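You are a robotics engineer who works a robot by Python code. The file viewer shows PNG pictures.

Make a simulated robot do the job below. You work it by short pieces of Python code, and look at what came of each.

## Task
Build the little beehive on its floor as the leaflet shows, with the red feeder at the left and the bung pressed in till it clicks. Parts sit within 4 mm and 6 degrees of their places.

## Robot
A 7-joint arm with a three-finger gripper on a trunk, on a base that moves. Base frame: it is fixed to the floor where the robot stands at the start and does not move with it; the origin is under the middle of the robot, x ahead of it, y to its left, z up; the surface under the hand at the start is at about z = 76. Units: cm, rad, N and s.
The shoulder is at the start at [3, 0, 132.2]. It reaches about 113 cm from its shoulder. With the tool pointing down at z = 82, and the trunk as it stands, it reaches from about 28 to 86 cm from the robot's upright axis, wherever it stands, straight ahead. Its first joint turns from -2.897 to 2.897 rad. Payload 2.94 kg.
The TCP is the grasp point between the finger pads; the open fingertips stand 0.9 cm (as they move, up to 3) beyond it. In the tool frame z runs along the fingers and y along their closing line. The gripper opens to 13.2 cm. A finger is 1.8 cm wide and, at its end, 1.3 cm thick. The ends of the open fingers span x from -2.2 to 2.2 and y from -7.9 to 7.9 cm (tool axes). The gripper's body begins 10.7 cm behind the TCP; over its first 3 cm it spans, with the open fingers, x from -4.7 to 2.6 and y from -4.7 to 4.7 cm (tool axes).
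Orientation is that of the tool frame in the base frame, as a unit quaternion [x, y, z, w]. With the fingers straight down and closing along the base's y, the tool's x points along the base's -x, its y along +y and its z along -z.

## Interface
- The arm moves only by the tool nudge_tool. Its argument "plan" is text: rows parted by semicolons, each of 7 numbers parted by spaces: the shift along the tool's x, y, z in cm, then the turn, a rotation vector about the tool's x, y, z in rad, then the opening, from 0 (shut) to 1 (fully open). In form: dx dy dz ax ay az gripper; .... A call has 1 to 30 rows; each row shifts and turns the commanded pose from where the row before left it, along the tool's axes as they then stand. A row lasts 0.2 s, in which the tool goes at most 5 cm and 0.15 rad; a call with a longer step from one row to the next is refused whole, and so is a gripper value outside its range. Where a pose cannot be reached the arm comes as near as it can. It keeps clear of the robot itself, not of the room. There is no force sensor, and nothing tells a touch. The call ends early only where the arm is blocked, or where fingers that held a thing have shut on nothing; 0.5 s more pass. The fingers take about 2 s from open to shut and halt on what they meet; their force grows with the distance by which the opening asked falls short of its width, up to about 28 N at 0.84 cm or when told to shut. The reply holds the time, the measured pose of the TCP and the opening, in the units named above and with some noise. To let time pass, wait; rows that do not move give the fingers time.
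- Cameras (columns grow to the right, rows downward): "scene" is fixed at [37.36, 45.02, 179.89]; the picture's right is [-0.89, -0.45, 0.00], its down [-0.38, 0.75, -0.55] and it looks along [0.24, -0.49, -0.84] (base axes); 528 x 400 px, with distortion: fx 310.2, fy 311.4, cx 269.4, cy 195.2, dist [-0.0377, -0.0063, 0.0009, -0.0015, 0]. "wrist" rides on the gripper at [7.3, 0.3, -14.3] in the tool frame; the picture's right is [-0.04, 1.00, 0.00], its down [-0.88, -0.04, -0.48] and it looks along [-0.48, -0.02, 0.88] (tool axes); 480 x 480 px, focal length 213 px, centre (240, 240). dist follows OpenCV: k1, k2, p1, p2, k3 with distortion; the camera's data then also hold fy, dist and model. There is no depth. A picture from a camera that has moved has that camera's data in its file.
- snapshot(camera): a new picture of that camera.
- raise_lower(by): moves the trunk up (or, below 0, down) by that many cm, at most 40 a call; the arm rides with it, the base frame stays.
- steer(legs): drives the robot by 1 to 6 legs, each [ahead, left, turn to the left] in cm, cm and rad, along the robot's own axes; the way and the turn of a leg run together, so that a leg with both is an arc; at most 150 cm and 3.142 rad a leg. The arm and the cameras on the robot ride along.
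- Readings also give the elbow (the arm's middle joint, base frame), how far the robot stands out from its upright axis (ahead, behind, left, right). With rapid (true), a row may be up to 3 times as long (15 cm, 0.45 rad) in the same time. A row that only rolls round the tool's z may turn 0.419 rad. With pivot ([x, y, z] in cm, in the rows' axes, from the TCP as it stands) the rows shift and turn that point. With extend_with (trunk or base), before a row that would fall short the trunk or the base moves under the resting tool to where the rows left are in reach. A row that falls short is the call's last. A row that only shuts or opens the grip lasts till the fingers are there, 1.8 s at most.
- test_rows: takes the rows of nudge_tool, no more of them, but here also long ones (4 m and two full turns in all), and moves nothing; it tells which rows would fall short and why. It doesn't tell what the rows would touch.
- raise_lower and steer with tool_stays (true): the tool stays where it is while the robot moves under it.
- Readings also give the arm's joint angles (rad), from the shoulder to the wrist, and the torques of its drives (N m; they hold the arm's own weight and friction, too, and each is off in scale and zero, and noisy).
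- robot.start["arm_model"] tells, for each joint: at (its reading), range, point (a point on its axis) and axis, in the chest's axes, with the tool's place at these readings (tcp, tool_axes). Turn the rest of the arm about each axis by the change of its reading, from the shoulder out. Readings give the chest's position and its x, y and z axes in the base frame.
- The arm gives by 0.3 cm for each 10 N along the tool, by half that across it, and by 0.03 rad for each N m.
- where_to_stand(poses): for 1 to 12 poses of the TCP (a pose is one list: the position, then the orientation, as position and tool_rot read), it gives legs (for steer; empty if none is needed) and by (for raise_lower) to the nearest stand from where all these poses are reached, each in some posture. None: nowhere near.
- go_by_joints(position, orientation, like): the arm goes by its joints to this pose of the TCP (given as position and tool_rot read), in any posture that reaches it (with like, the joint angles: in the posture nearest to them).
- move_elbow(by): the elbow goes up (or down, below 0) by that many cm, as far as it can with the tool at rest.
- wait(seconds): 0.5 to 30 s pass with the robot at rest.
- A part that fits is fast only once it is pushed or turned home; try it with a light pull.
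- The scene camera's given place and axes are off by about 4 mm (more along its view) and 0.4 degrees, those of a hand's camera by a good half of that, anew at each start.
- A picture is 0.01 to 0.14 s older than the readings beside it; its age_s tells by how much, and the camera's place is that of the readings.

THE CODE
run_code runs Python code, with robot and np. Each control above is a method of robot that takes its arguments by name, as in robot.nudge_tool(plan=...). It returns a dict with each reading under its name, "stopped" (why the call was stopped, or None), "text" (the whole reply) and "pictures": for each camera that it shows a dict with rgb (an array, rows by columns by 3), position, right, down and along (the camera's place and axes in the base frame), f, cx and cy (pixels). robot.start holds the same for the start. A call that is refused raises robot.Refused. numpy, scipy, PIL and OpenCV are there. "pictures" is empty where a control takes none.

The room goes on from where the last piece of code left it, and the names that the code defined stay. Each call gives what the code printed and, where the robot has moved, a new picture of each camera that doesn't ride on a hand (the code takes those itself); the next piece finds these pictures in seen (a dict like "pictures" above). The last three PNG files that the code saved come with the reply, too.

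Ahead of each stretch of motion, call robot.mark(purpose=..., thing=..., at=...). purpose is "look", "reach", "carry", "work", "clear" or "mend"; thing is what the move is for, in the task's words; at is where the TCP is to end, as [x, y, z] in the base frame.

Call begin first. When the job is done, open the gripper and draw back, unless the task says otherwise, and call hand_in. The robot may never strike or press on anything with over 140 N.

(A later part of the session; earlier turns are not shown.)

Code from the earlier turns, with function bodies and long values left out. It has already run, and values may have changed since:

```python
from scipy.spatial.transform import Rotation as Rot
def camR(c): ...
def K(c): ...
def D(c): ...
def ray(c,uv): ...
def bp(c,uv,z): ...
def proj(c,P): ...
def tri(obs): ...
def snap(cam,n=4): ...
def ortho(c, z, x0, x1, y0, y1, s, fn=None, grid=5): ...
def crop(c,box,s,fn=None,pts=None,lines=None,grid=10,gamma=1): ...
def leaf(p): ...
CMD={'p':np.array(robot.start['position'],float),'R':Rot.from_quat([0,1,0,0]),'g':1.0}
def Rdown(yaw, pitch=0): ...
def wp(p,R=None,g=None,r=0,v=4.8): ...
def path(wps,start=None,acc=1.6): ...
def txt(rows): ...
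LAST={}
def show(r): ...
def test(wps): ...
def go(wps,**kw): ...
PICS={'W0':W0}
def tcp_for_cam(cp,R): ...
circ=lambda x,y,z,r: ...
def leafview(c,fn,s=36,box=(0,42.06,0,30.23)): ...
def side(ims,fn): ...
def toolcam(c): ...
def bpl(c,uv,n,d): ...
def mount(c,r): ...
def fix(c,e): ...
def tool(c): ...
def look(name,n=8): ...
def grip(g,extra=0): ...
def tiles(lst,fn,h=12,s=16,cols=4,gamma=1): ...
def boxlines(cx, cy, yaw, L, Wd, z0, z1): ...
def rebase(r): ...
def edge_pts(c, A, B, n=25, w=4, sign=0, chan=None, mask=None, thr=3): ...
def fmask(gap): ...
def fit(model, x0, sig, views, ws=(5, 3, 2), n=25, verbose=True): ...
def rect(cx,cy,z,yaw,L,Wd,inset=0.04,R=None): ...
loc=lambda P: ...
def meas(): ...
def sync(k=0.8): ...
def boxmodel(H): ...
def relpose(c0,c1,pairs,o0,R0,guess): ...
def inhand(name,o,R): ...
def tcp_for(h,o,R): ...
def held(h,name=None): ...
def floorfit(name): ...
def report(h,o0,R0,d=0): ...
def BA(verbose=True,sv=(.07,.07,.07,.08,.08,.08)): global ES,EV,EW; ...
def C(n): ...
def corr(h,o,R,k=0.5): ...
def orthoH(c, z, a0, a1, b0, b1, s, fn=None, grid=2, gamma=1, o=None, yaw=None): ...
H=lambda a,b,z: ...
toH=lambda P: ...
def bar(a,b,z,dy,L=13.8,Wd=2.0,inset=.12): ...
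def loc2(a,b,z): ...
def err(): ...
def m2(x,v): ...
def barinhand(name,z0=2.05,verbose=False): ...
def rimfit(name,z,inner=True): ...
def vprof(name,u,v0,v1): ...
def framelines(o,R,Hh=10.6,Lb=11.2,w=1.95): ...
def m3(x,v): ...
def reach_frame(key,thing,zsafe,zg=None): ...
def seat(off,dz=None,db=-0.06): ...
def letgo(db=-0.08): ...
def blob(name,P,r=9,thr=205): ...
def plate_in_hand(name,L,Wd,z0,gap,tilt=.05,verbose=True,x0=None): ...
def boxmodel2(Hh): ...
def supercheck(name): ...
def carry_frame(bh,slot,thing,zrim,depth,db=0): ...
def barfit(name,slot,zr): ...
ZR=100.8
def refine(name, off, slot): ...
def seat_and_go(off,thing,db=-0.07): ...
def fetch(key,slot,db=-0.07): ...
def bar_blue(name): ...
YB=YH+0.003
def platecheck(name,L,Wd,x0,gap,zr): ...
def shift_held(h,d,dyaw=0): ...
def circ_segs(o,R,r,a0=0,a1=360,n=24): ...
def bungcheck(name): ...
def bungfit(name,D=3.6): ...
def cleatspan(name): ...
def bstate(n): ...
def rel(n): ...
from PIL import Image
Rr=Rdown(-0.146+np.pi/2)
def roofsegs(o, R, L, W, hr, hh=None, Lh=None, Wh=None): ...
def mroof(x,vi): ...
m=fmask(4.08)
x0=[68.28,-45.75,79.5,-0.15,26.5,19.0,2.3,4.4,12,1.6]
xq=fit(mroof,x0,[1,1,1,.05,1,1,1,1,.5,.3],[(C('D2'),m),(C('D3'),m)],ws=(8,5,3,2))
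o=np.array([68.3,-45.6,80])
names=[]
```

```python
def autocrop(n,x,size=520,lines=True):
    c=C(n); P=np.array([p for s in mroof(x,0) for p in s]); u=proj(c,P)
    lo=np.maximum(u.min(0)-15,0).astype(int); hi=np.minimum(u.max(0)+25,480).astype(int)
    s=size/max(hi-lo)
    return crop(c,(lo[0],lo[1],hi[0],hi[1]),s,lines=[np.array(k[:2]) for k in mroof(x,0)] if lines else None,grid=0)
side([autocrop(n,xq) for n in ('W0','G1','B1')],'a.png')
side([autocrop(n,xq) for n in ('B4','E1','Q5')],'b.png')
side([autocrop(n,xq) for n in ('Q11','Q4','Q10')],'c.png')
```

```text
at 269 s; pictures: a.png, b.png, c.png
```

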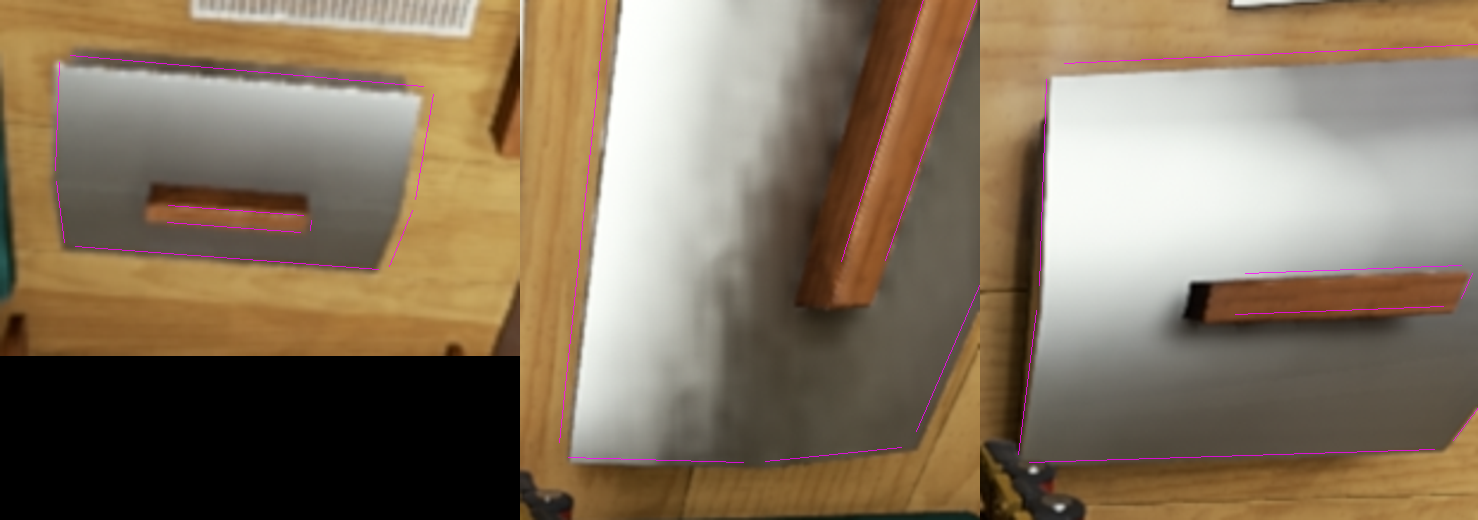

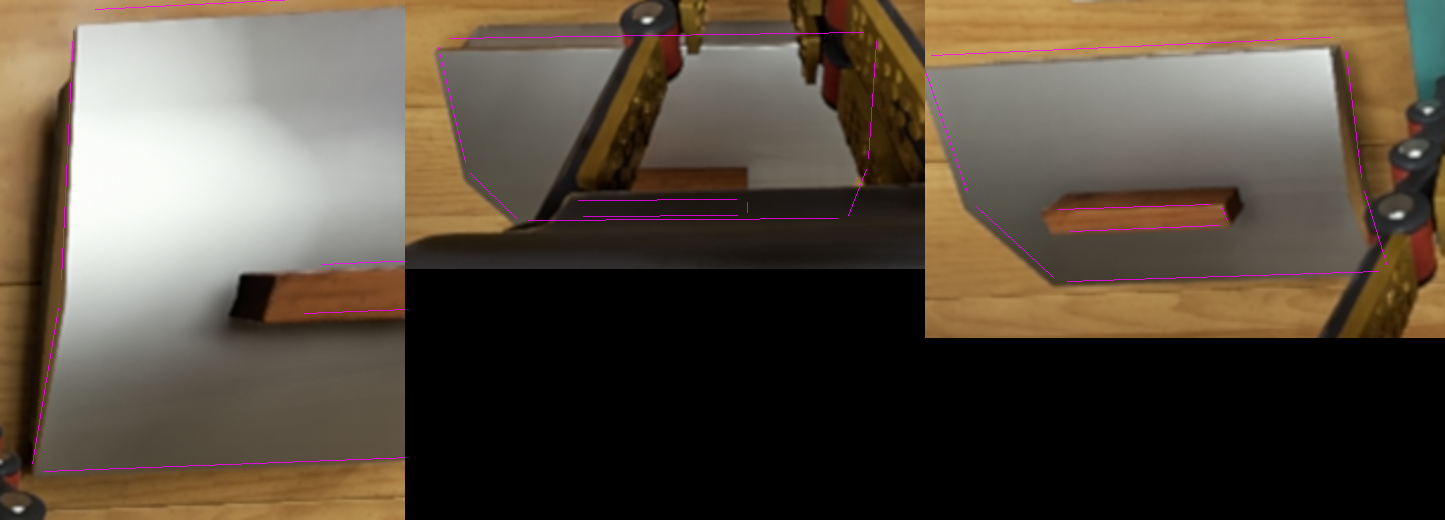

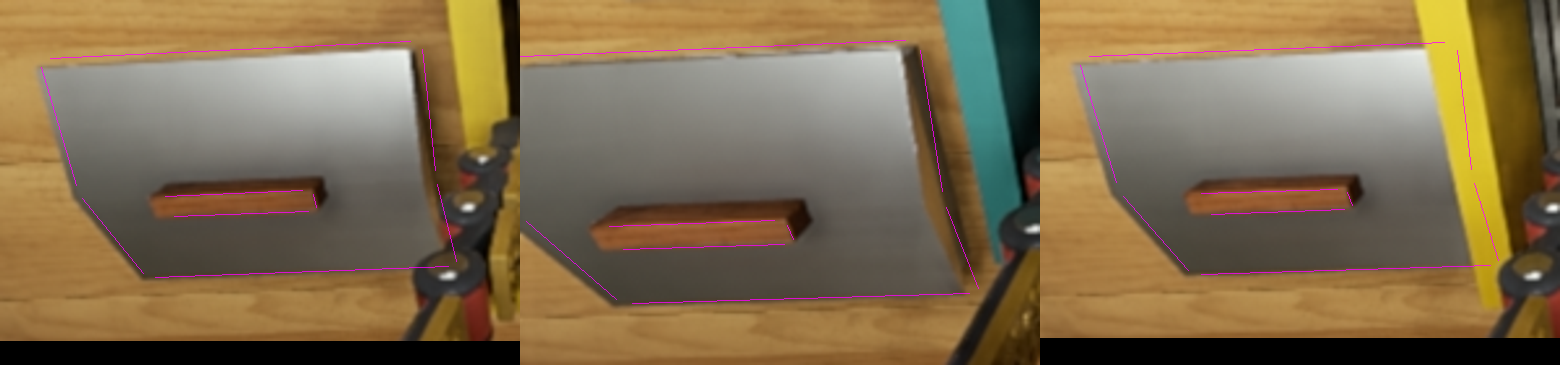

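```python
V=['D2','D3','W0','G1','B1','B4','Q5','Q11','Q4']
def segs_all(o,R,L,W,hr,hh,Lh,Wh):
    s=roofsegs(o,R,L,W,hr,hh,Lh,Wh)
    P=lambda x,y,z:o+R.apply([x,y,z])
    a,b=P(-Wh*.3,-Lh/2,hh),P(Wh*.3,-Lh/2,hh)
    return s+[(a,b)]
def mj(x,vi):
    d=x[10+3*vi:13+3*vi]
    return segs_all(np.array(x[:3])+d,Rot.from_euler('z',x[3]),*x[4:10])
x0=[68.28,-45.75,79.7,-0.15,26.4,18.7,2.0,4.2,12,1.6]+[0]*(3*len(V))
sg=[1,1,1,.05,1,1,1,1,.5,.3]+[0.03]*(3*len(V))
masks=[fmask(4.08),fmask(4.08)]+[None]*(len(V)-2)
xj=fit(mj,x0,sg,[(C(n),k) for n,k in zip(V,masks)],ws=(4,2.5,1.5),n=15,verbose=False)
print(xj[:10]); print(xj[10:].reshape(-1,3))
def ac(n,size=500):
    vi=V.index(n); c=C(n); S=mj(xj,vi); P=np.array([p for s in S for p in s]); u=proj(c,P)
    lo=np.maximum(u.min(0)-15,0).astype(int); hi=np.minimum(u.max(0)+25,480).astype(int)
    return crop(c,(lo[0],lo[1],hi[0],hi[1]),size/max(hi-lo),lines=[np.array(k[:2]) for k in S],grid=0)
side([ac(n) for n in V[:3]],'a.png');side([ac(n) for n in V[3:6]],'b.png');side([ac(n) for n in V[6:]],'c.png')
```

```text
[ 68.338 -45.633  79.628  -0.149  26.579  18.8     2.186   4.166  11.92    1.731]
[[-0.022  0.119  0.012]
 [-0.004  0.     0.133]
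 [-0.003 -0.127 -0.013]
 [ 0.008 -0.027  0.158]
 [ 0.255  0.009  0.014]
 [ 0.247 -0.014  0.001]
 [ 0.173  0.083 -0.01 ]
 [ 0.059  0.078 -0.   ]
 [-0.002  0.002 -0.009]]
at 269 s; pictures: a.png, b.png, c.png
```

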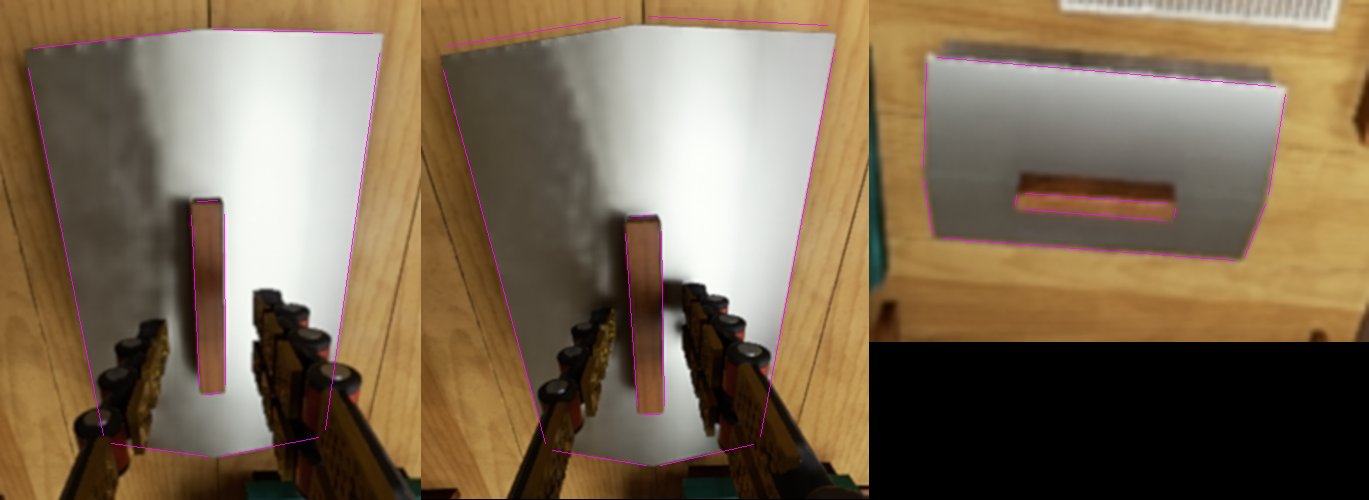

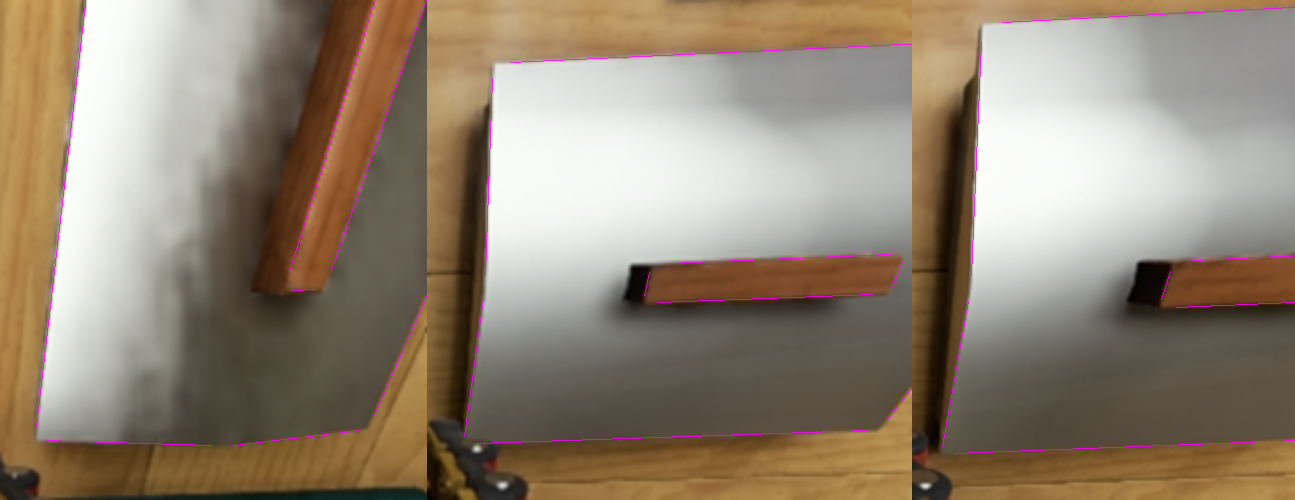

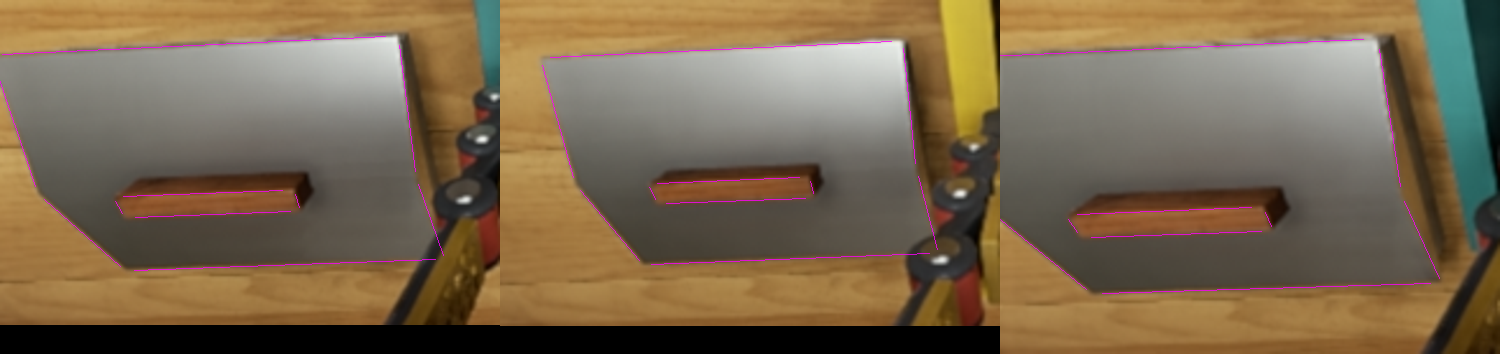

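```python
x0=list(xj[:10])+[0]*(3*len(V)); x0[14]=0.2
xj=fit(mj,x0,sg,[(C(n),k) for n,k in zip(V,masks)],ws=(4,2.5,1.5),n=15,verbose=False)
print(xj[:10]); print(xj[10:].reshape(-1,3))
DIM=xj[4:10].copy()
def roof_inhand(name,gap,x0=None,free=True,verbose=True):
    c=C(name); p,Rt=tool(PICS[name])
    R0=Rr.inv()*Rot.from_euler('z',-0.146)
    def m(x,vi):
        return segs_all(p+Rt.apply(x[:3]),Rt*Rot.from_rotvec(x[3:6])*R0,*DIM)
    x=fit(m,x0 if x0 is not None else [-0.15,0,5.5,0,0,0],[1,1,1]+([.05,.05,.05] if free else [1e-5,1e-5,.05]),[(c,fmask(gap))],ws=(8,4,2),n=25,verbose=verbose)
    print(name,'in hand',x[:3],np.degrees(x[3:6]))
    return x,(x[:3],Rot.from_rotvec(x[3:6])*R0),[np.array(k[:2]) for k in m(x,0)]
roof_inhand('D3',4.08); roof_inhand('D3',4.08,free=False)
roof_inhand('D2',4.08,x0=[-.15,0,11.3,0,0,0]); roof_inhand('D2',4.08,x0=[-.15,0,11.3,0,0,0],free=False)
grip(0)
c=look('D4')
x4,h4,ln=roof_inhand('D4',1.5); roof_inhand('D4',1.5,free=False)
crop(c,(60,0,420,360),2.8,'d4.png',lines=ln,grid=0)
```

```text
[ 68.378 -45.604  79.593  -0.15   26.612  18.864   2.151   4.152  11.887   1.74 ]
[[-0.065  0.11   0.05 ]
 [-0.009  0.196  0.004]
 [-0.002 -0.163 -0.012]
 [ 0.025 -0.082  0.122]
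 [ 0.228  0.007  0.027]
 [ 0.223 -0.011 -0.013]
 [ 0.154  0.009 -0.005]
 [ 0.035  0.01  -0.   ]
 [-0.017 -0.067 -0.002]]
fit [-0.211 -0.105  5.503  0.007  0.006  0.002] [(0, 0, 15, 0.2), (0, 1, 25, -0.1), (0, 2, 10, 0.3), (0, 3, 18, -0.2), (0, 4, 25, -0.1), (0, 5, 11, -0.1), (0, 6, 25, -0.1), (0, 7, 25, 0.2), (0, 8, 25, -0.2)]
D3 in hand [-0.211 -0.105  5.503] [0.373 0.323 0.117]
fit [-0.191 -0.093  5.518  0.     0.     0.004] [(0, 0, 15, -0.1), (0, 1, 25, 0.0), (0, 2, 10, -0.0), (0, 3, 18, -1.0), (0, 4, 25, 0.2), (0, 5, 11, 0.1), (0, 6, 25, 0.1), (0, 7, 25, 0.3), (0, 8, 25, 0.0)]
D3 in hand [-0.191 -0.093  5.518] [0.    0.    0.204]
fit [-0.33   0.019 11.442 -0.001 -0.015  0.011] [(0, 0, 16, 0.5), (0, 1, 25, 0.1), (0, 2, 9, -0.5), (0, 3, 19, -0.5), (0, 4, 25, -0.3), (0, 5, 11, 0.6), (0, 6, 25, -0.0), (0, 7, 25, 0.1), (0, 8, 25, 0.5), (0, 9, 25, -0.4)]
D2 in hand [-0.33   0.019 11.442] [-0.033 -0.857  0.607]
fit [-0.368  0.014 11.427  0.    -0.     0.01 ] [(0, 0, 16, 0.2), (0, 1, 25, 0.1), (0, 2, 9, 0.0), (0, 3, 19, -0.3), (0, 4, 25, -0.2), (0, 5, 11, 0.1), (0, 6, 25, -0.0), (0, 7, 25, 0.1), (0, 8, 25, 0.1), (0, 9, 22, -1.7)]
D2 in hand [-0.368  0.014 11.427] [ 0.    -0.     0.584]
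t 269.8 stop None pos [68.41, -45.6, 84.96] err [ 0.08  0.12 -0.24] rot err(deg) [-0.162  0.012  0.015] gap 1.78 
  q [0.574, 0.421, 0.634, 1.574, -0.002, 0.506, -1.993] tq [-2.07, -27.63, -20.32, -9.35, 0.2, 0.49, 0.09] trunk [-24.4, 29.6]
D4 tool from cam [ 68.305 -45.612  84.988] err [-0.025  0.108 -0.212] [-0.172  0.022 -0.125]
fit [-0.144 -0.023  5.382 -0.002 -0.029  0.005] [(0, 0, 16, 0.2), (0, 1, 25, 0.0), (0, 2, 3, -1.6), (0, 3, 17, -0.8), (0, 4, 25, 0.0), (0, 5, 6, 1.7), (0, 6, 5, 0.0), (0, 7, 8, -0.0), (0, 8, 25, 0.2), (0, 9, 25, -0.2)]
D4 in hand [-0.144 -0.023  5.382] [-0.126 -1.673  0.27 ]
fit [-0.252 -0.033  5.397  0.     0.     0.002] [(0, 0, 17, 0.0), (0, 1, 25, -0.2), (0, 2, 3, 0.2), (0, 3, 20, -0.1), (0, 4, 25, 0.1), (0, 5, 5, -0.0), (0, 6, 5, 0.1), (0, 7, 7, 0.1), (0, 8, 25, -0.4), (0, 9, 24, 1.1)]
D4 in hand [-0.252 -0.033  5.397] [0.    0.    0.137]
at 270 s; pictures: scene, d4.png
```

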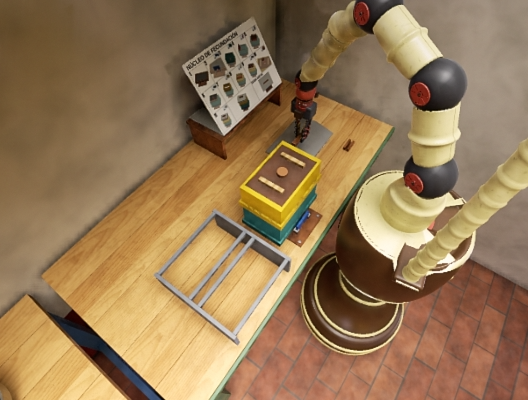

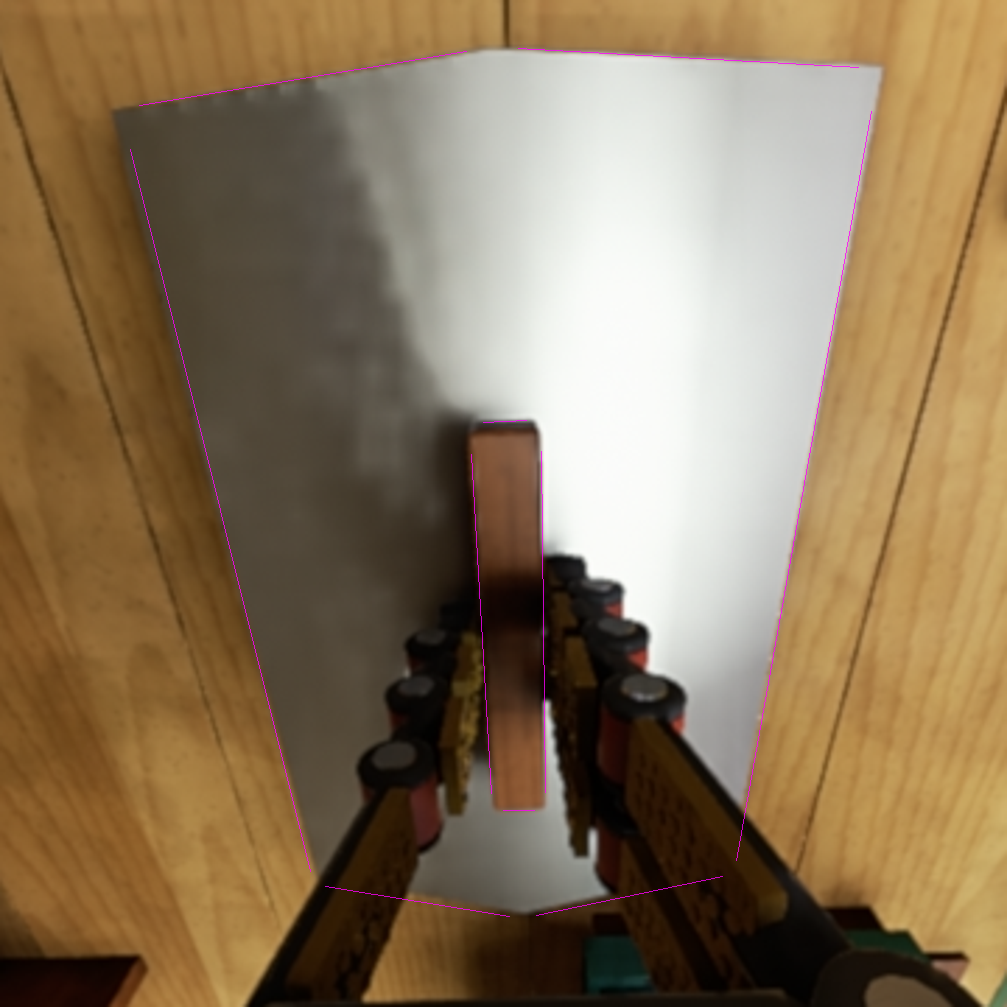

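```python
segs_all_old=segs_all
segs_all=lambda o,R,*d: roofsegs(o,R,*d)
x4,h4,ln=roof_inhand('D4',1.78); x4f,h4f,ln=roof_inhand('D4',1.78,free=False)
hr_=(np.array([-0.12,-0.03,5.4]),h4f[1])
pT,RT=tcp_for(hr_,H(0.14,0.07,106.4),Rot.from_euler('z',YB))
print(pT,toH(pT),np.degrees((RT*Rr.inv()).as_rotvec()))
p0=CMD['p'].copy()
W_=[wp(p0+[0,0,3],Rr,0,v=1.5),wp([p0[0],p0[1],115.5],Rr,0,r=6,v=3.5),wp([pT[0],pT[1],115.5],RT,0,r=2,v=3.5),wp(pT,RT,0,v=1.5)]
test(W_)
```

```text
fit [-0.238 -0.027  5.411  0.002 -0.001  0.002] [(0, 0, 17, 0.2), (0, 1, 25, -0.0), (0, 2, 4, 0.3), (0, 3, 20, -0.2), (0, 4, 25, -0.1), (0, 5, 6, -0.1), (0, 6, 5, -0.1), (0, 7, 7, -0.1), (0, 8, 25, -0.2)]
D4 in hand [-0.238 -0.027  5.411] [ 0.118 -0.055  0.12 ]
fit [-0.241 -0.034  5.413  0.    -0.     0.003] [(0, 0, 17, 0.1), (0, 1, 25, -0.0), (0, 2, 4, 0.4), (0, 3, 20, -0.3), (0, 4, 25, -0.0), (0, 5, 6, -0.2), (0, 6, 5, 0.1), (0, 7, 7, 0.1), (0, 8, 25, -0.2)]
D4 in hand [-0.241 -0.034  5.413] [ 0.    -0.     0.149]
[ 61.792 -11.687 111.8  ] [  0.111  -0.05  111.8  ] [-0.     0.    -0.252]
23 rows: every row is in reach
at 270 s; pictures: scene
```

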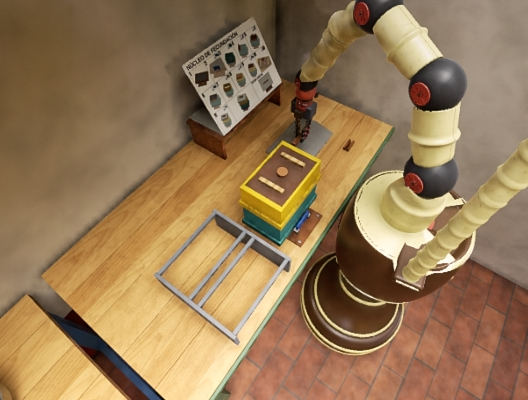

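```python
robot.mark(purpose='carry',thing='roof',at=[float(pT[0]),float(pT[1]),108.0])
go([wp(p0+[0,0,3],Rr,0,v=1.5),wp([p0[0],p0[1],97],Rr,0,v=3)])
c=look('D5')
x5,h5,ln=roof_inhand('D5',1.78)
crop(c,(0,0,480,400),2.2,'d5.png',lines=ln,grid=0)
```

```text
t 271.7 stop None pos [68.23, -45.82, 96.78] err [-0.1  -0.1  -0.22] rot err(deg) [-0.15   0.173 -0.072] gap 1.78 
  q [0.576, 0.248, 0.546, 1.639, -0.002, 0.705, -1.997] tq [-2.03, -27.61, -22.7, -12.74, 0.2, 0.19, -0.01] trunk [-24.4, 29.6]
D5 tool from cam [ 68.172 -45.742  96.921] err [-0.158 -0.022 -0.079] [-0.13   0.124 -0.146]
fit [-0.246 -0.032  5.411  0.003  0.001  0.002] [(0, 0, 17, 0.2), (0, 1, 25, 0.0), (0, 2, 4, 0.6), (0, 3, 20, -0.3), (0, 4, 25, 0.0), (0, 5, 6, -0.3), (0, 6, 5, -0.1), (0, 7, 7, -0.3), (0, 8, 25, -0.2)]
D5 in hand [-0.246 -0.032  5.411] [0.163 0.034 0.135]
at 272 s; pictures: scene, d5.png
```

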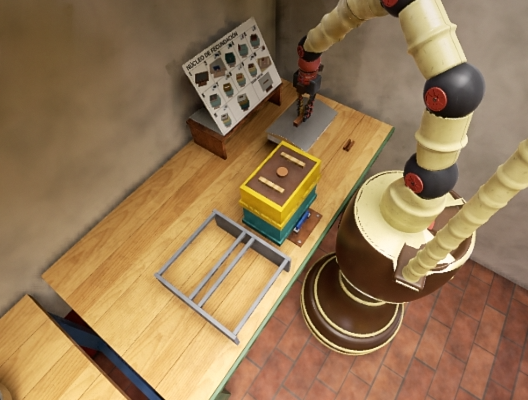

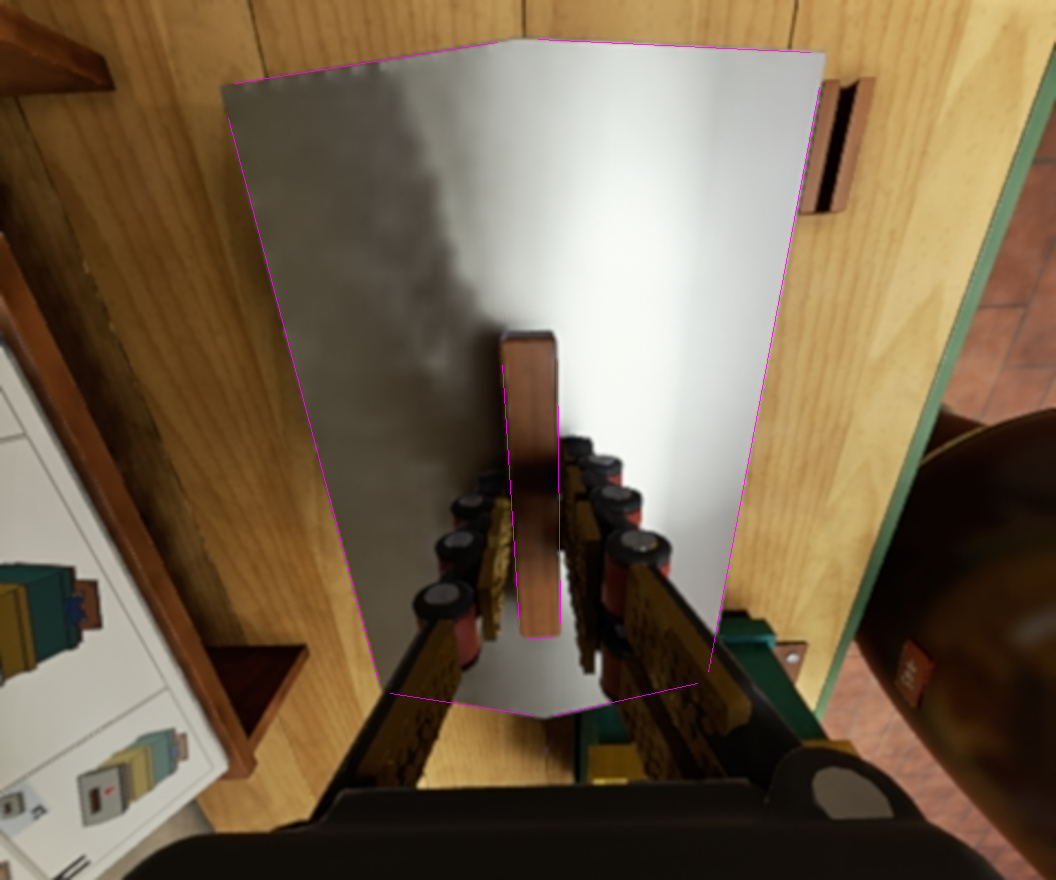

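```python
go([wp([p0[0],p0[1],115.5],Rr,0,r=6,v=3.5),wp([pT[0],pT[1],115.5],RT,0,r=2,v=3.5),wp(pT,RT,0,v=1.5)])
c=look('D6')
x6,h6,ln=roof_inhand('D6',1.78)
crop(c,(0,0,480,400),2.0,'d6.png',lines=ln,grid=0)
PICS['S_r1']=snap('scene')
o,R=held(hr_); print(toH(o),np.degrees(R.as_rotvec()),np.degrees(YB))
cs=C('S_r1')
L1=[np.array(k[:2]) for k in roofsegs(o,R,*DIM)]
o2=H(.14,.07,0)
L2=boxlines(o2[0],o2[1],YB,24,15.62,ZR,ZR)
side([crop(cs,(225,110,335,250),6,grid=0),crop(cs,(225,110,335,250),6,lines=L1+L2,grid=0)],'s.png')
```

```text
t 276.6 stop None pos [61.76, -11.73, 111.84] err [-0.032 -0.043  0.04 ] rot err(deg) [-0.236  0.099  0.18 ] gap 1.78 
  q [-0.105, -0.236, 0.478, 1.984, -0.003, 0.913, -1.314] tq [-2.38, -15.38, -18.65, -14.28, 0.23, 0.27, 0.06] trunk [-24.4, 29.6]
D6 tool from cam [ 61.599 -11.699 111.935] err [-0.192 -0.012  0.135] [-0.276  0.017  0.104]
fit [-0.251 -0.013  5.418  0.001  0.002  0.   ] [(0, 0, 17, 0.6), (0, 1, 25, -0.1), (0, 2, 3, 0.5), (0, 3, 20, -0.3), (0, 4, 25, -0.2), (0, 5, 5, -0.5), (0, 6, 5, -0.0), (0, 7, 7, 0.0), (0, 8, 25, -0.3)]
D6 in hand [-0.251 -0.013  5.418] [0.082 0.096 0.025]
[  0.032   0.001 106.487] [-0.26   0.039 -8.624] -8.766254265501596
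at 277 s; pictures: scene, d6.png, s.png
```

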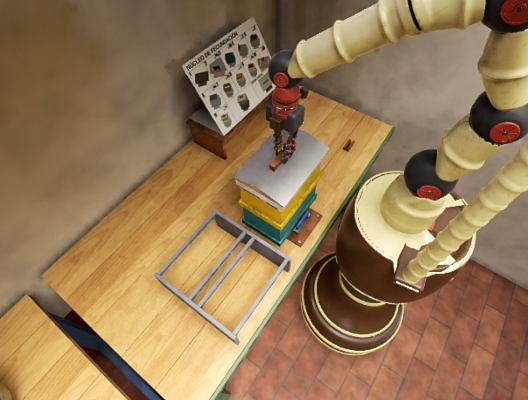

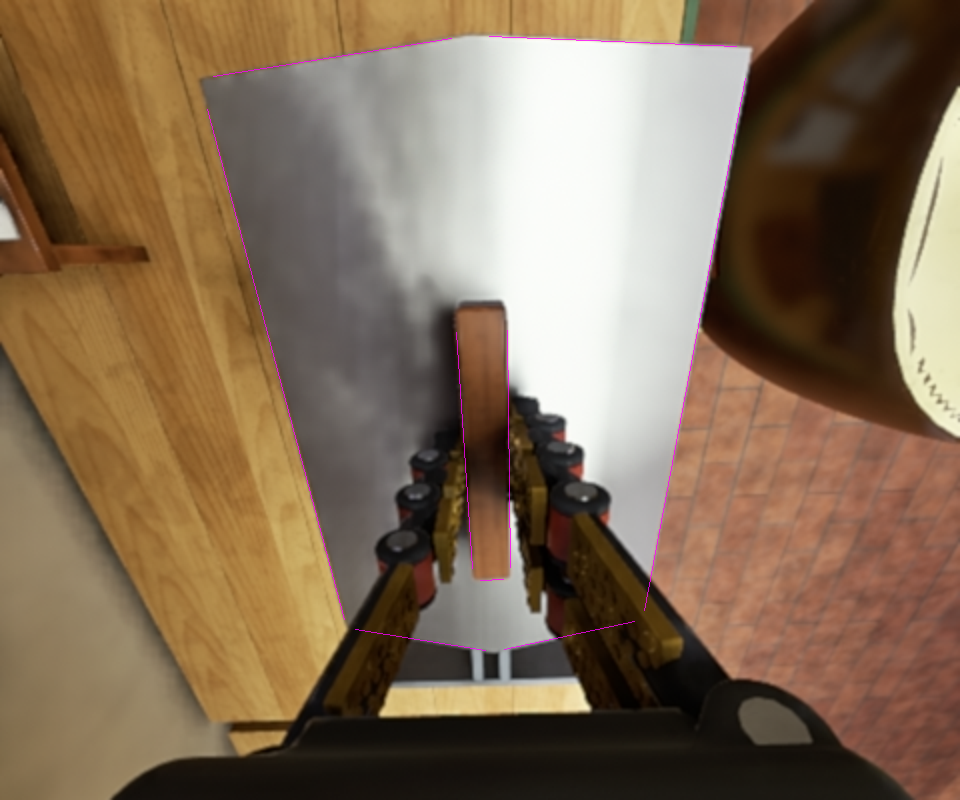

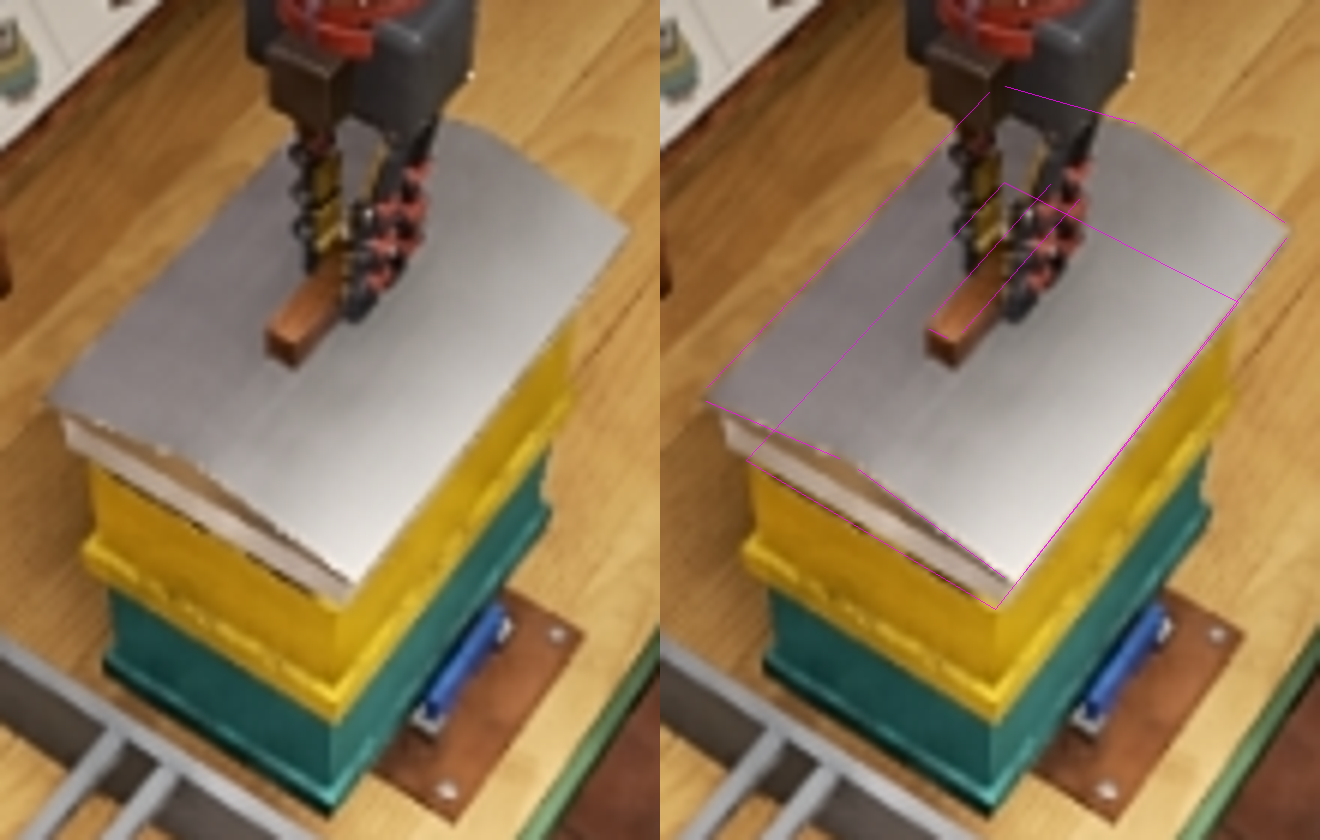

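```python
def mr(x,vi): return rect(x[0],x[1],ZR,x[2],24,15.62)
xrim=fit(mr,[o2[0],o2[1],YB],[1,1,.05],[(C('S_r0'),None)],ws=(2,1.5,1.2))
print('rim',toH([xrim[0],xrim[1],ZR]),np.degrees(xrim[2]))
ms=np.zeros((400,528),np.uint8); ms[:170,262:305]=1
def scene_roof(name,z,mask=ms,o=o):
    def m(x,vi): return roofsegs(np.array([x[0],x[1],z]),Rot.from_euler('z',x[2]),*DIM[:3])
    x=fit(m,[o[0],o[1],YB],[1,1,.05],[(C(name),mask)],ws=(3,2,1.5))
    print('roof',toH([x[0],x[1],z]),np.degrees(x[2])); return x
scene_roof('S_r1',106.45)
print(np.array([toH(held(hr_)[0]) for i in range(4)]))
crop(C('S_r0'),(225,110,335,250),6,'a.png',lines=[np.array(k) for k in mr(xrim,0)],grid=0)
```

```text
fit [ 61.72  -11.452  -0.151] [(0, 0, 25, 0.2), (0, 1, 25, 0.1), (0, 2, 25, 0.3), (0, 3, 25, 0.1)]
rim [  0.004   0.171 100.8  ] -8.639437101298817
fit [ 61.692 -11.56   -0.142] [(0, 0, 25, 0.0), (0, 1, 25, -0.1), (0, 2, 25, 0.0), (0, 3, 15, 0.0), (0, 5, 23, 0.0)]
roof [ -0.007   0.059 106.45 ] -8.134226846464516
[[  0.032   0.001 106.487]
 [  0.032   0.001 106.487]
 [  0.032   0.001 106.487]
 [  0.032   0.001 106.487]]
at 277 s; pictures: a.png
```

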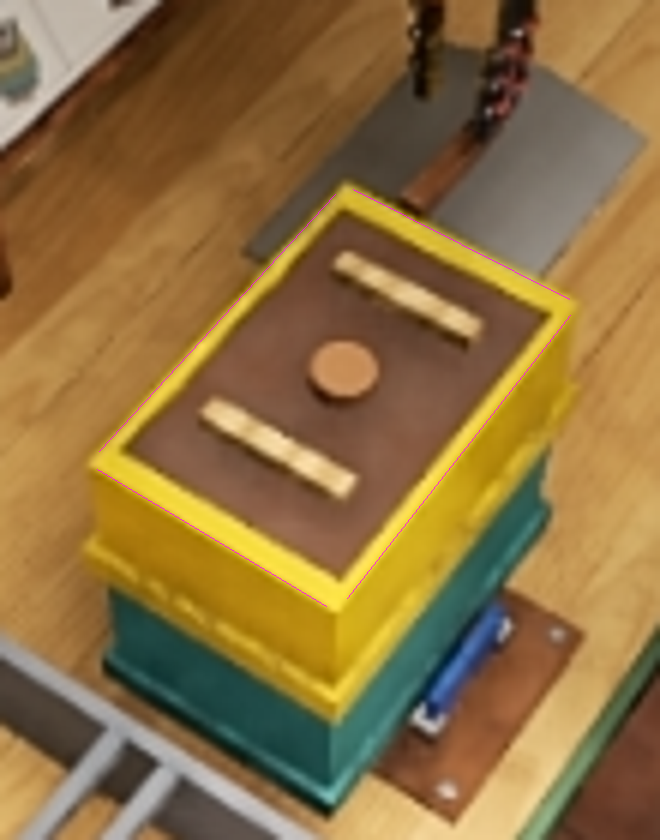

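```python
p1,R1=shift_held(hr_,[0.06,0.08,-1.3],-0.2)
p2=p1+[0,0,-1.3]
go([wp(p1,R1,0,v=0.8),wp(p2,R1,0,v=0.45)])
c=look('D7'); x7,h7,ln=roof_inhand('D7',1.78,verbose=False)
o,R=held(hr_); print(toH(o),np.degrees(R.as_rotvec()))
PICS['S_r2']=snap('scene'); scene_roof('S_r2',o[2],o=o)
crop(C('S_r2'),(225,110,335,250),6,'s.png',grid=0)
```

```text
t 278.0 stop None pos [61.85, -11.68, 109.23] err [-0.013 -0.063  0.03 ] rot err(deg) [-0.236  0.099  0.306] gap 1.78 
  q [-0.106, -0.213, 0.51, 1.993, -0.003, 0.852, -1.311] tq [-2.38, -15.58, -18.78, -14.32, 0.22, -0.04, -0.05] trunk [-24.4, 29.6]
D7 tool from cam [ 61.812 -11.613 109.31 ] err [-0.051  0.004  0.11 ] [-0.158  0.015  0.13 ]
D7 in hand [-0.251 -0.015  5.427] [0.06  0.195 0.113]
[  0.17    0.097 103.869] [-0.201  0.042 -8.748]
fit [ 61.793 -11.562  -0.147] [(0, 0, 25, 0.0), (0, 1, 25, -0.0), (0, 2, 25, 0.0), (0, 3, 15, 0.0), (0, 5, 18, 0.1)]
roof [  0.093   0.073 103.869] -8.427505346395177
at 278 s; pictures: scene, s.png
```

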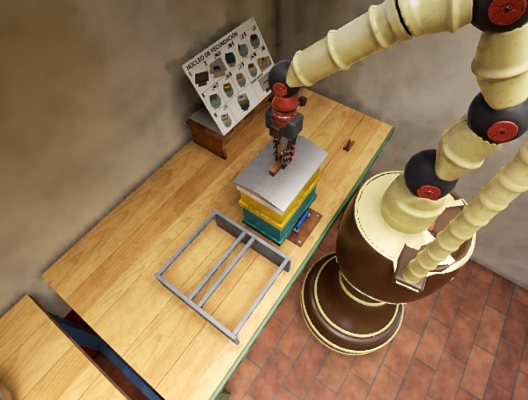

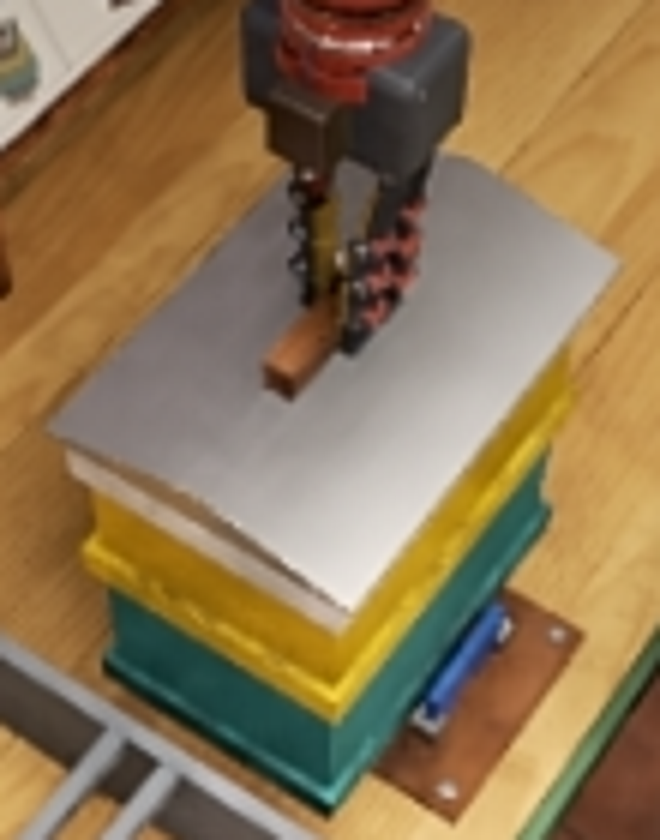

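```python
tq0=np.array(LAST['joint torques'])
for k in range(6):
    go([wp(CMD['p']+[0,0,-0.6],R1,0,v=0.35)])
    d=np.array(LAST['joint torques'])-tq0
    c=look('D8'); x8,h8,ln=roof_inhand('D8',1.78,verbose=False)
    print('dtq',d)
    if d[1:4].sum()>3 or abs(x8[2]-5.42)>0.12 or np.abs(np.degrees(x8[3:5])).max()>0.8: break
o,R=held(h8); print(toH(o),np.degrees(R.as_rotvec()))
PICS['S_r3']=snap('scene'); scene_roof('S_r3',o[2],o=o)
crop(C('S_r3'),(225,110,335,250),6,'s.png',grid=0)
```

```text
t 278.8 stop None pos [61.76, -11.63, 108.65] err [-0.103 -0.013  0.05 ] rot err(deg) [-0.087 -0.075  0.219] gap 1.78 
  q [-0.106, -0.213, 0.517, 1.998, -0.003, 0.833, -1.309] tq [-1.64, -14.56, -18.59, -14.02, 0.46, 0.31, -0.16] trunk [-24.4, 29.6]
D8 tool from cam [ 61.727 -11.449 108.745] err [-0.135  0.168  0.145] [-0.229 -0.159  0.196]
D8 in hand [-0.247 -0.009  5.422] [-0.104  0.12   0.184]
dtq [ 0.74  1.02  0.19  0.3   0.24  0.35 -0.11]
t 279.4 stop None pos [61.81, -11.63, 108.64] err [-0.053 -0.013  0.64 ] rot err(deg) [-0.012 -0.162  0.219] gap 1.78 
  q [-0.106, -0.208, 0.518, 1.993, -0.002, 0.833, -1.311] tq [-2.42, -9.78, -12.07, -9.19, 0.29, -0.27, 0.16] trunk [-24.4, 29.6]
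D8 tool from cam [ 61.77  -11.442 108.736] err [-0.093  0.175  0.736] [-0.158 -0.227  0.151]
D8 in hand [-0.243 -0.006  5.424] [-0.223  0.137  0.16 ]
dtq [-0.04  5.8   6.71  5.13  0.07 -0.23  0.21]
[  0.11    0.336 103.264] [-0.189  0.032 -8.793]
fit [ 61.793 -11.521  -0.147] [(0, 0, 25, 0.0), (0, 1, 25, -0.0), (0, 2, 25, 0.0), (0, 3, 15, 0.0), (0, 5, 21, 0.1)]
roof [  0.086   0.114 103.264] -8.407648272924781
at 279 s; pictures: scene, s.png
```

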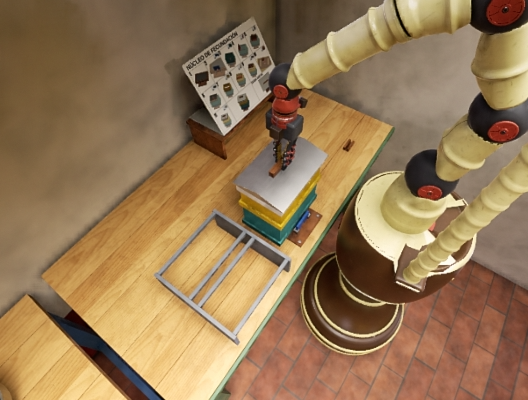

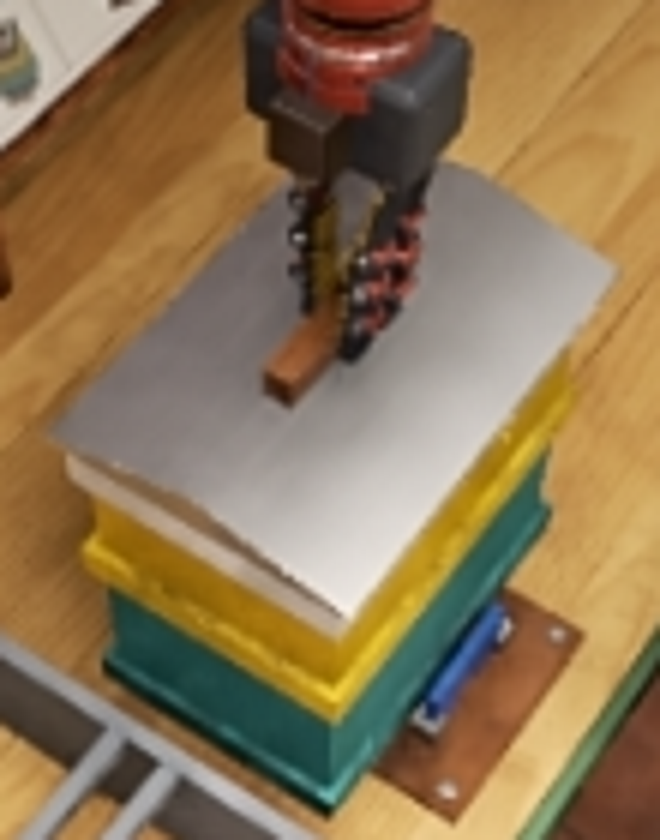

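```python
ps=CMD['p']+[0,0,0.6]
pe=ps+[0,0,13]
test([wp(ps,R1,0,v=0.6),wp(pe,R1,0.3,v=3)])
robot.mark(purpose='clear',thing='roof',at=[float(v) for v in pe])
go([wp(ps,R1,0,v=0.6)])
grip(0.35)
go([wp(ps+[0,0,3],R1,0.4,v=1.5),wp(pe,R1,0.8,v=2.5)])
c=look('D9')
PICS['S_f']=snap('scene')
def mf(x,vi): return roofsegs(np.array(x[:3]),Rot.from_rotvec(x[3:6])*Rot.from_euler('z',YB),*DIM)
xf=fit(mf,[*H(.14,.15,103.3),0,0,0],[1,1,1,.05,.05,.05],[(c,fmask(LAST['finger_gap']))],ws=(5,3,2))
print(toH(xf[:3]),np.degrees(xf[3:]))
crop(c,(0,0,480,400),2,'d9.png',lines=[np.array(k) for k in mf(xf,0)],grid=0)
crop(C('S_f'),(215,100,345,255),6,'s.png',grid=0)
Image.fromarray(PICS['S_f']['rgb']).resize((1056,800),Image.LANCZOS).save('s2.png')
```

```text
7 rows: every row is in reach
t 280.1 stop None pos [61.92, -11.63, 108.71] err [ 0.057 -0.013  0.11 ] rot err(deg) [-0.012 -0.162  0.219] gap 1.78 
  q [-0.105, -0.211, 0.517, 1.997, 0.0, 0.833, -1.312] tq [-1.9, -14.61, -17.44, -12.85, -0.15, 0.31, 0.23] trunk [-24.4, 29.6]
t 281.2 stop None pos [61.83, -11.7, 108.62] err [-0.033 -0.083  0.02 ] rot err(deg) [-0.087 -0.075  0.219] gap 4.55 
  q [-0.106, -0.209, 0.518, 1.997, -0.002, 0.831, -1.311] tq [-1.61, -13.62, -16.99, -12.43, 0.3, 0.37, 0.01] trunk [-24.4, 29.6]
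t 283.5 stop None pos [61.87, -11.74, 121.53] err [ 0.007 -0.123 -0.07 ] rot err(deg) [ 0.398 -0.112  0.219] gap 10.54 
  q [-0.098, -0.274, 0.365, 1.901, 0.007, 1.145, -1.325] tq [-1.5, -11.26, -15.95, -13.86, 0.25, 0.42, -0.07] trunk [-24.4, 29.6]
D9 tool from cam [ 61.707 -11.718 121.587] err [-0.156 -0.101 -0.013] [0.222 0.04  0.121]
fit [ 61.801 -11.495 103.254  -0.01    0.004  -0.003] [(0, 0, 25, 1.0), (0, 1, 25, 0.0), (0, 2, 25, 0.1), (0, 3, 23, -0.3), (0, 4, 25, -0.1), (0, 5, 25, 0.0), (0, 6, 25, -0.1), (0, 7, 25, 0.0), (0, 8, 25, -0.2)]
[  0.09    0.14  103.254] [-0.569  0.235 -0.171]
at 284 s; pictures: scene, d9.png, s.png, s2.png
```

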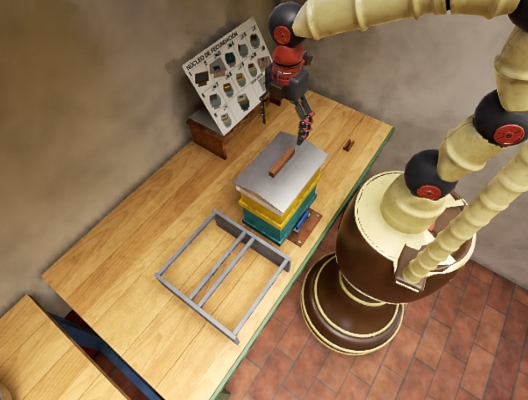

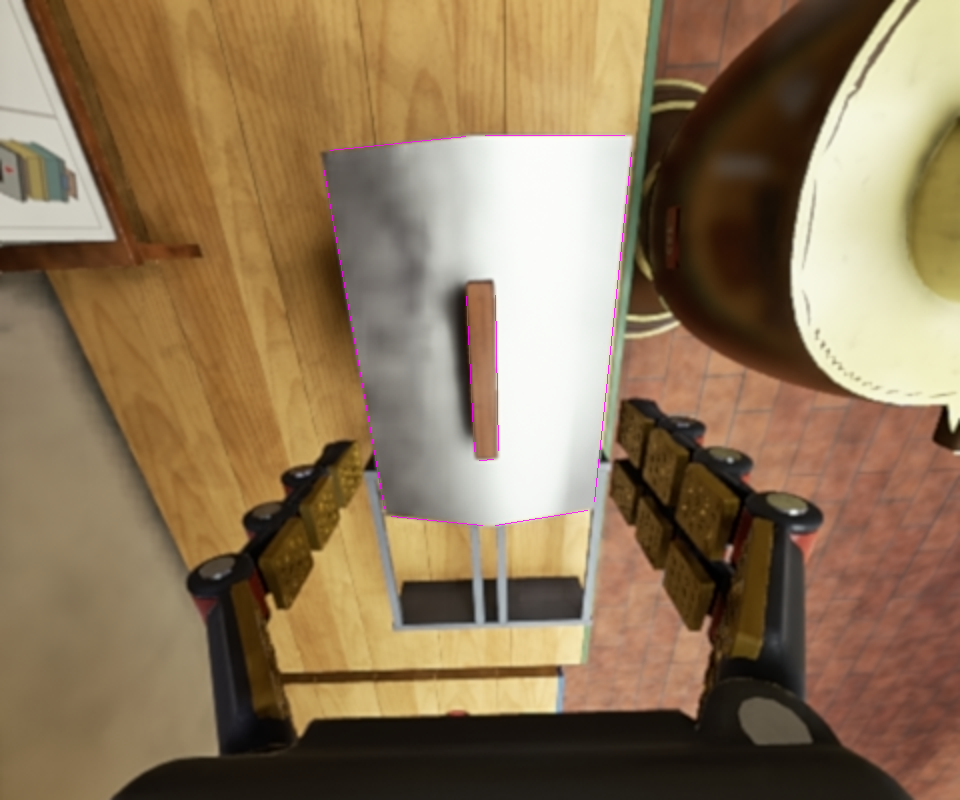

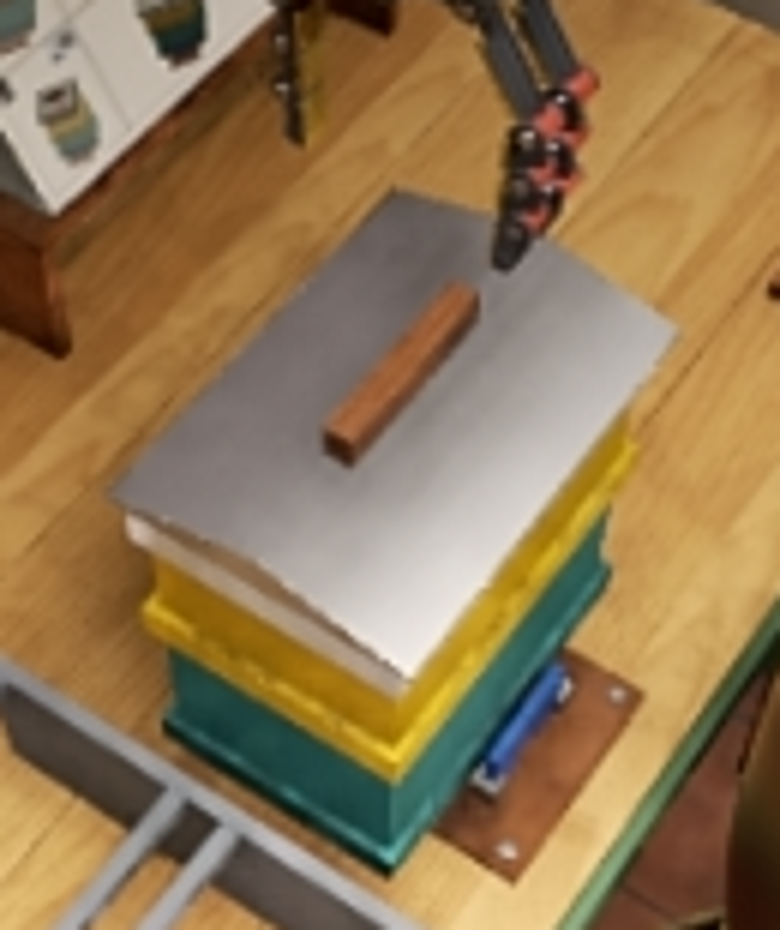

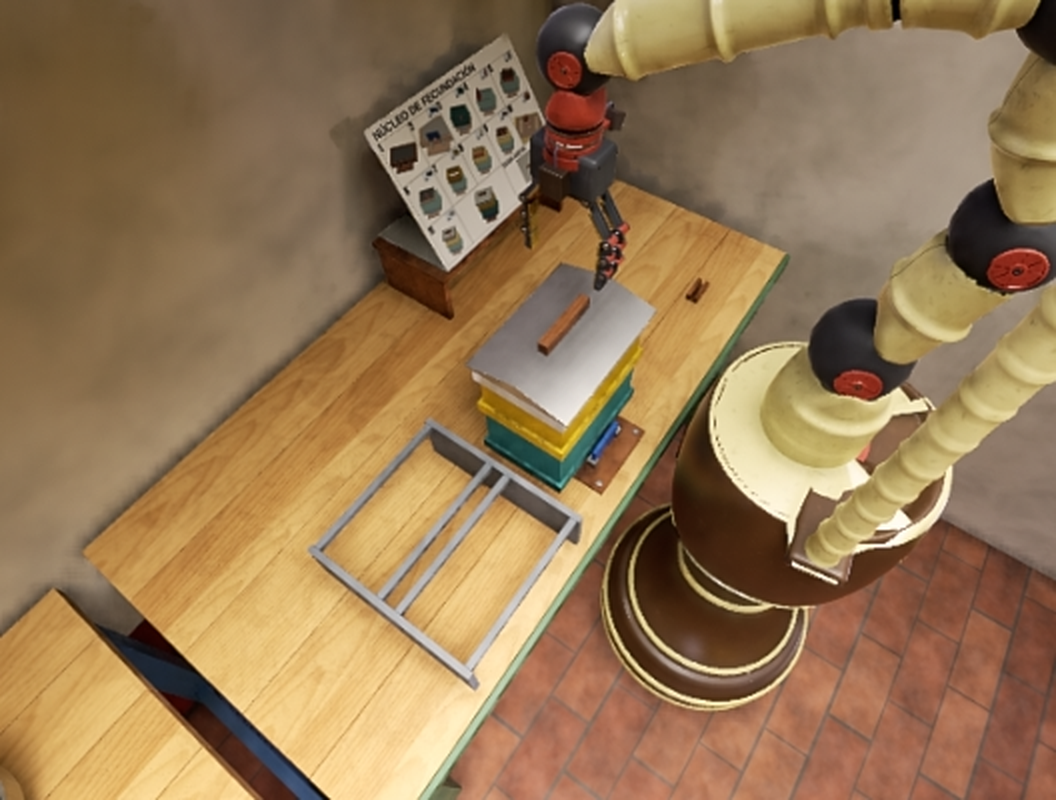

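```python
s0=robot.start['pictures']['scene']
side([crop(s0,(40,10,420,370),2,grid=0),crop(PICS['S_f'],(40,10,420,370),2,grid=0)],'cmp.png')
Image.fromarray(PICS['L1']['rgb']).rotate(180).resize((1200,1200),Image.LANCZOS).save('l.png')
```

```text
at 284 s; pictures: cmp.png, l.png
```

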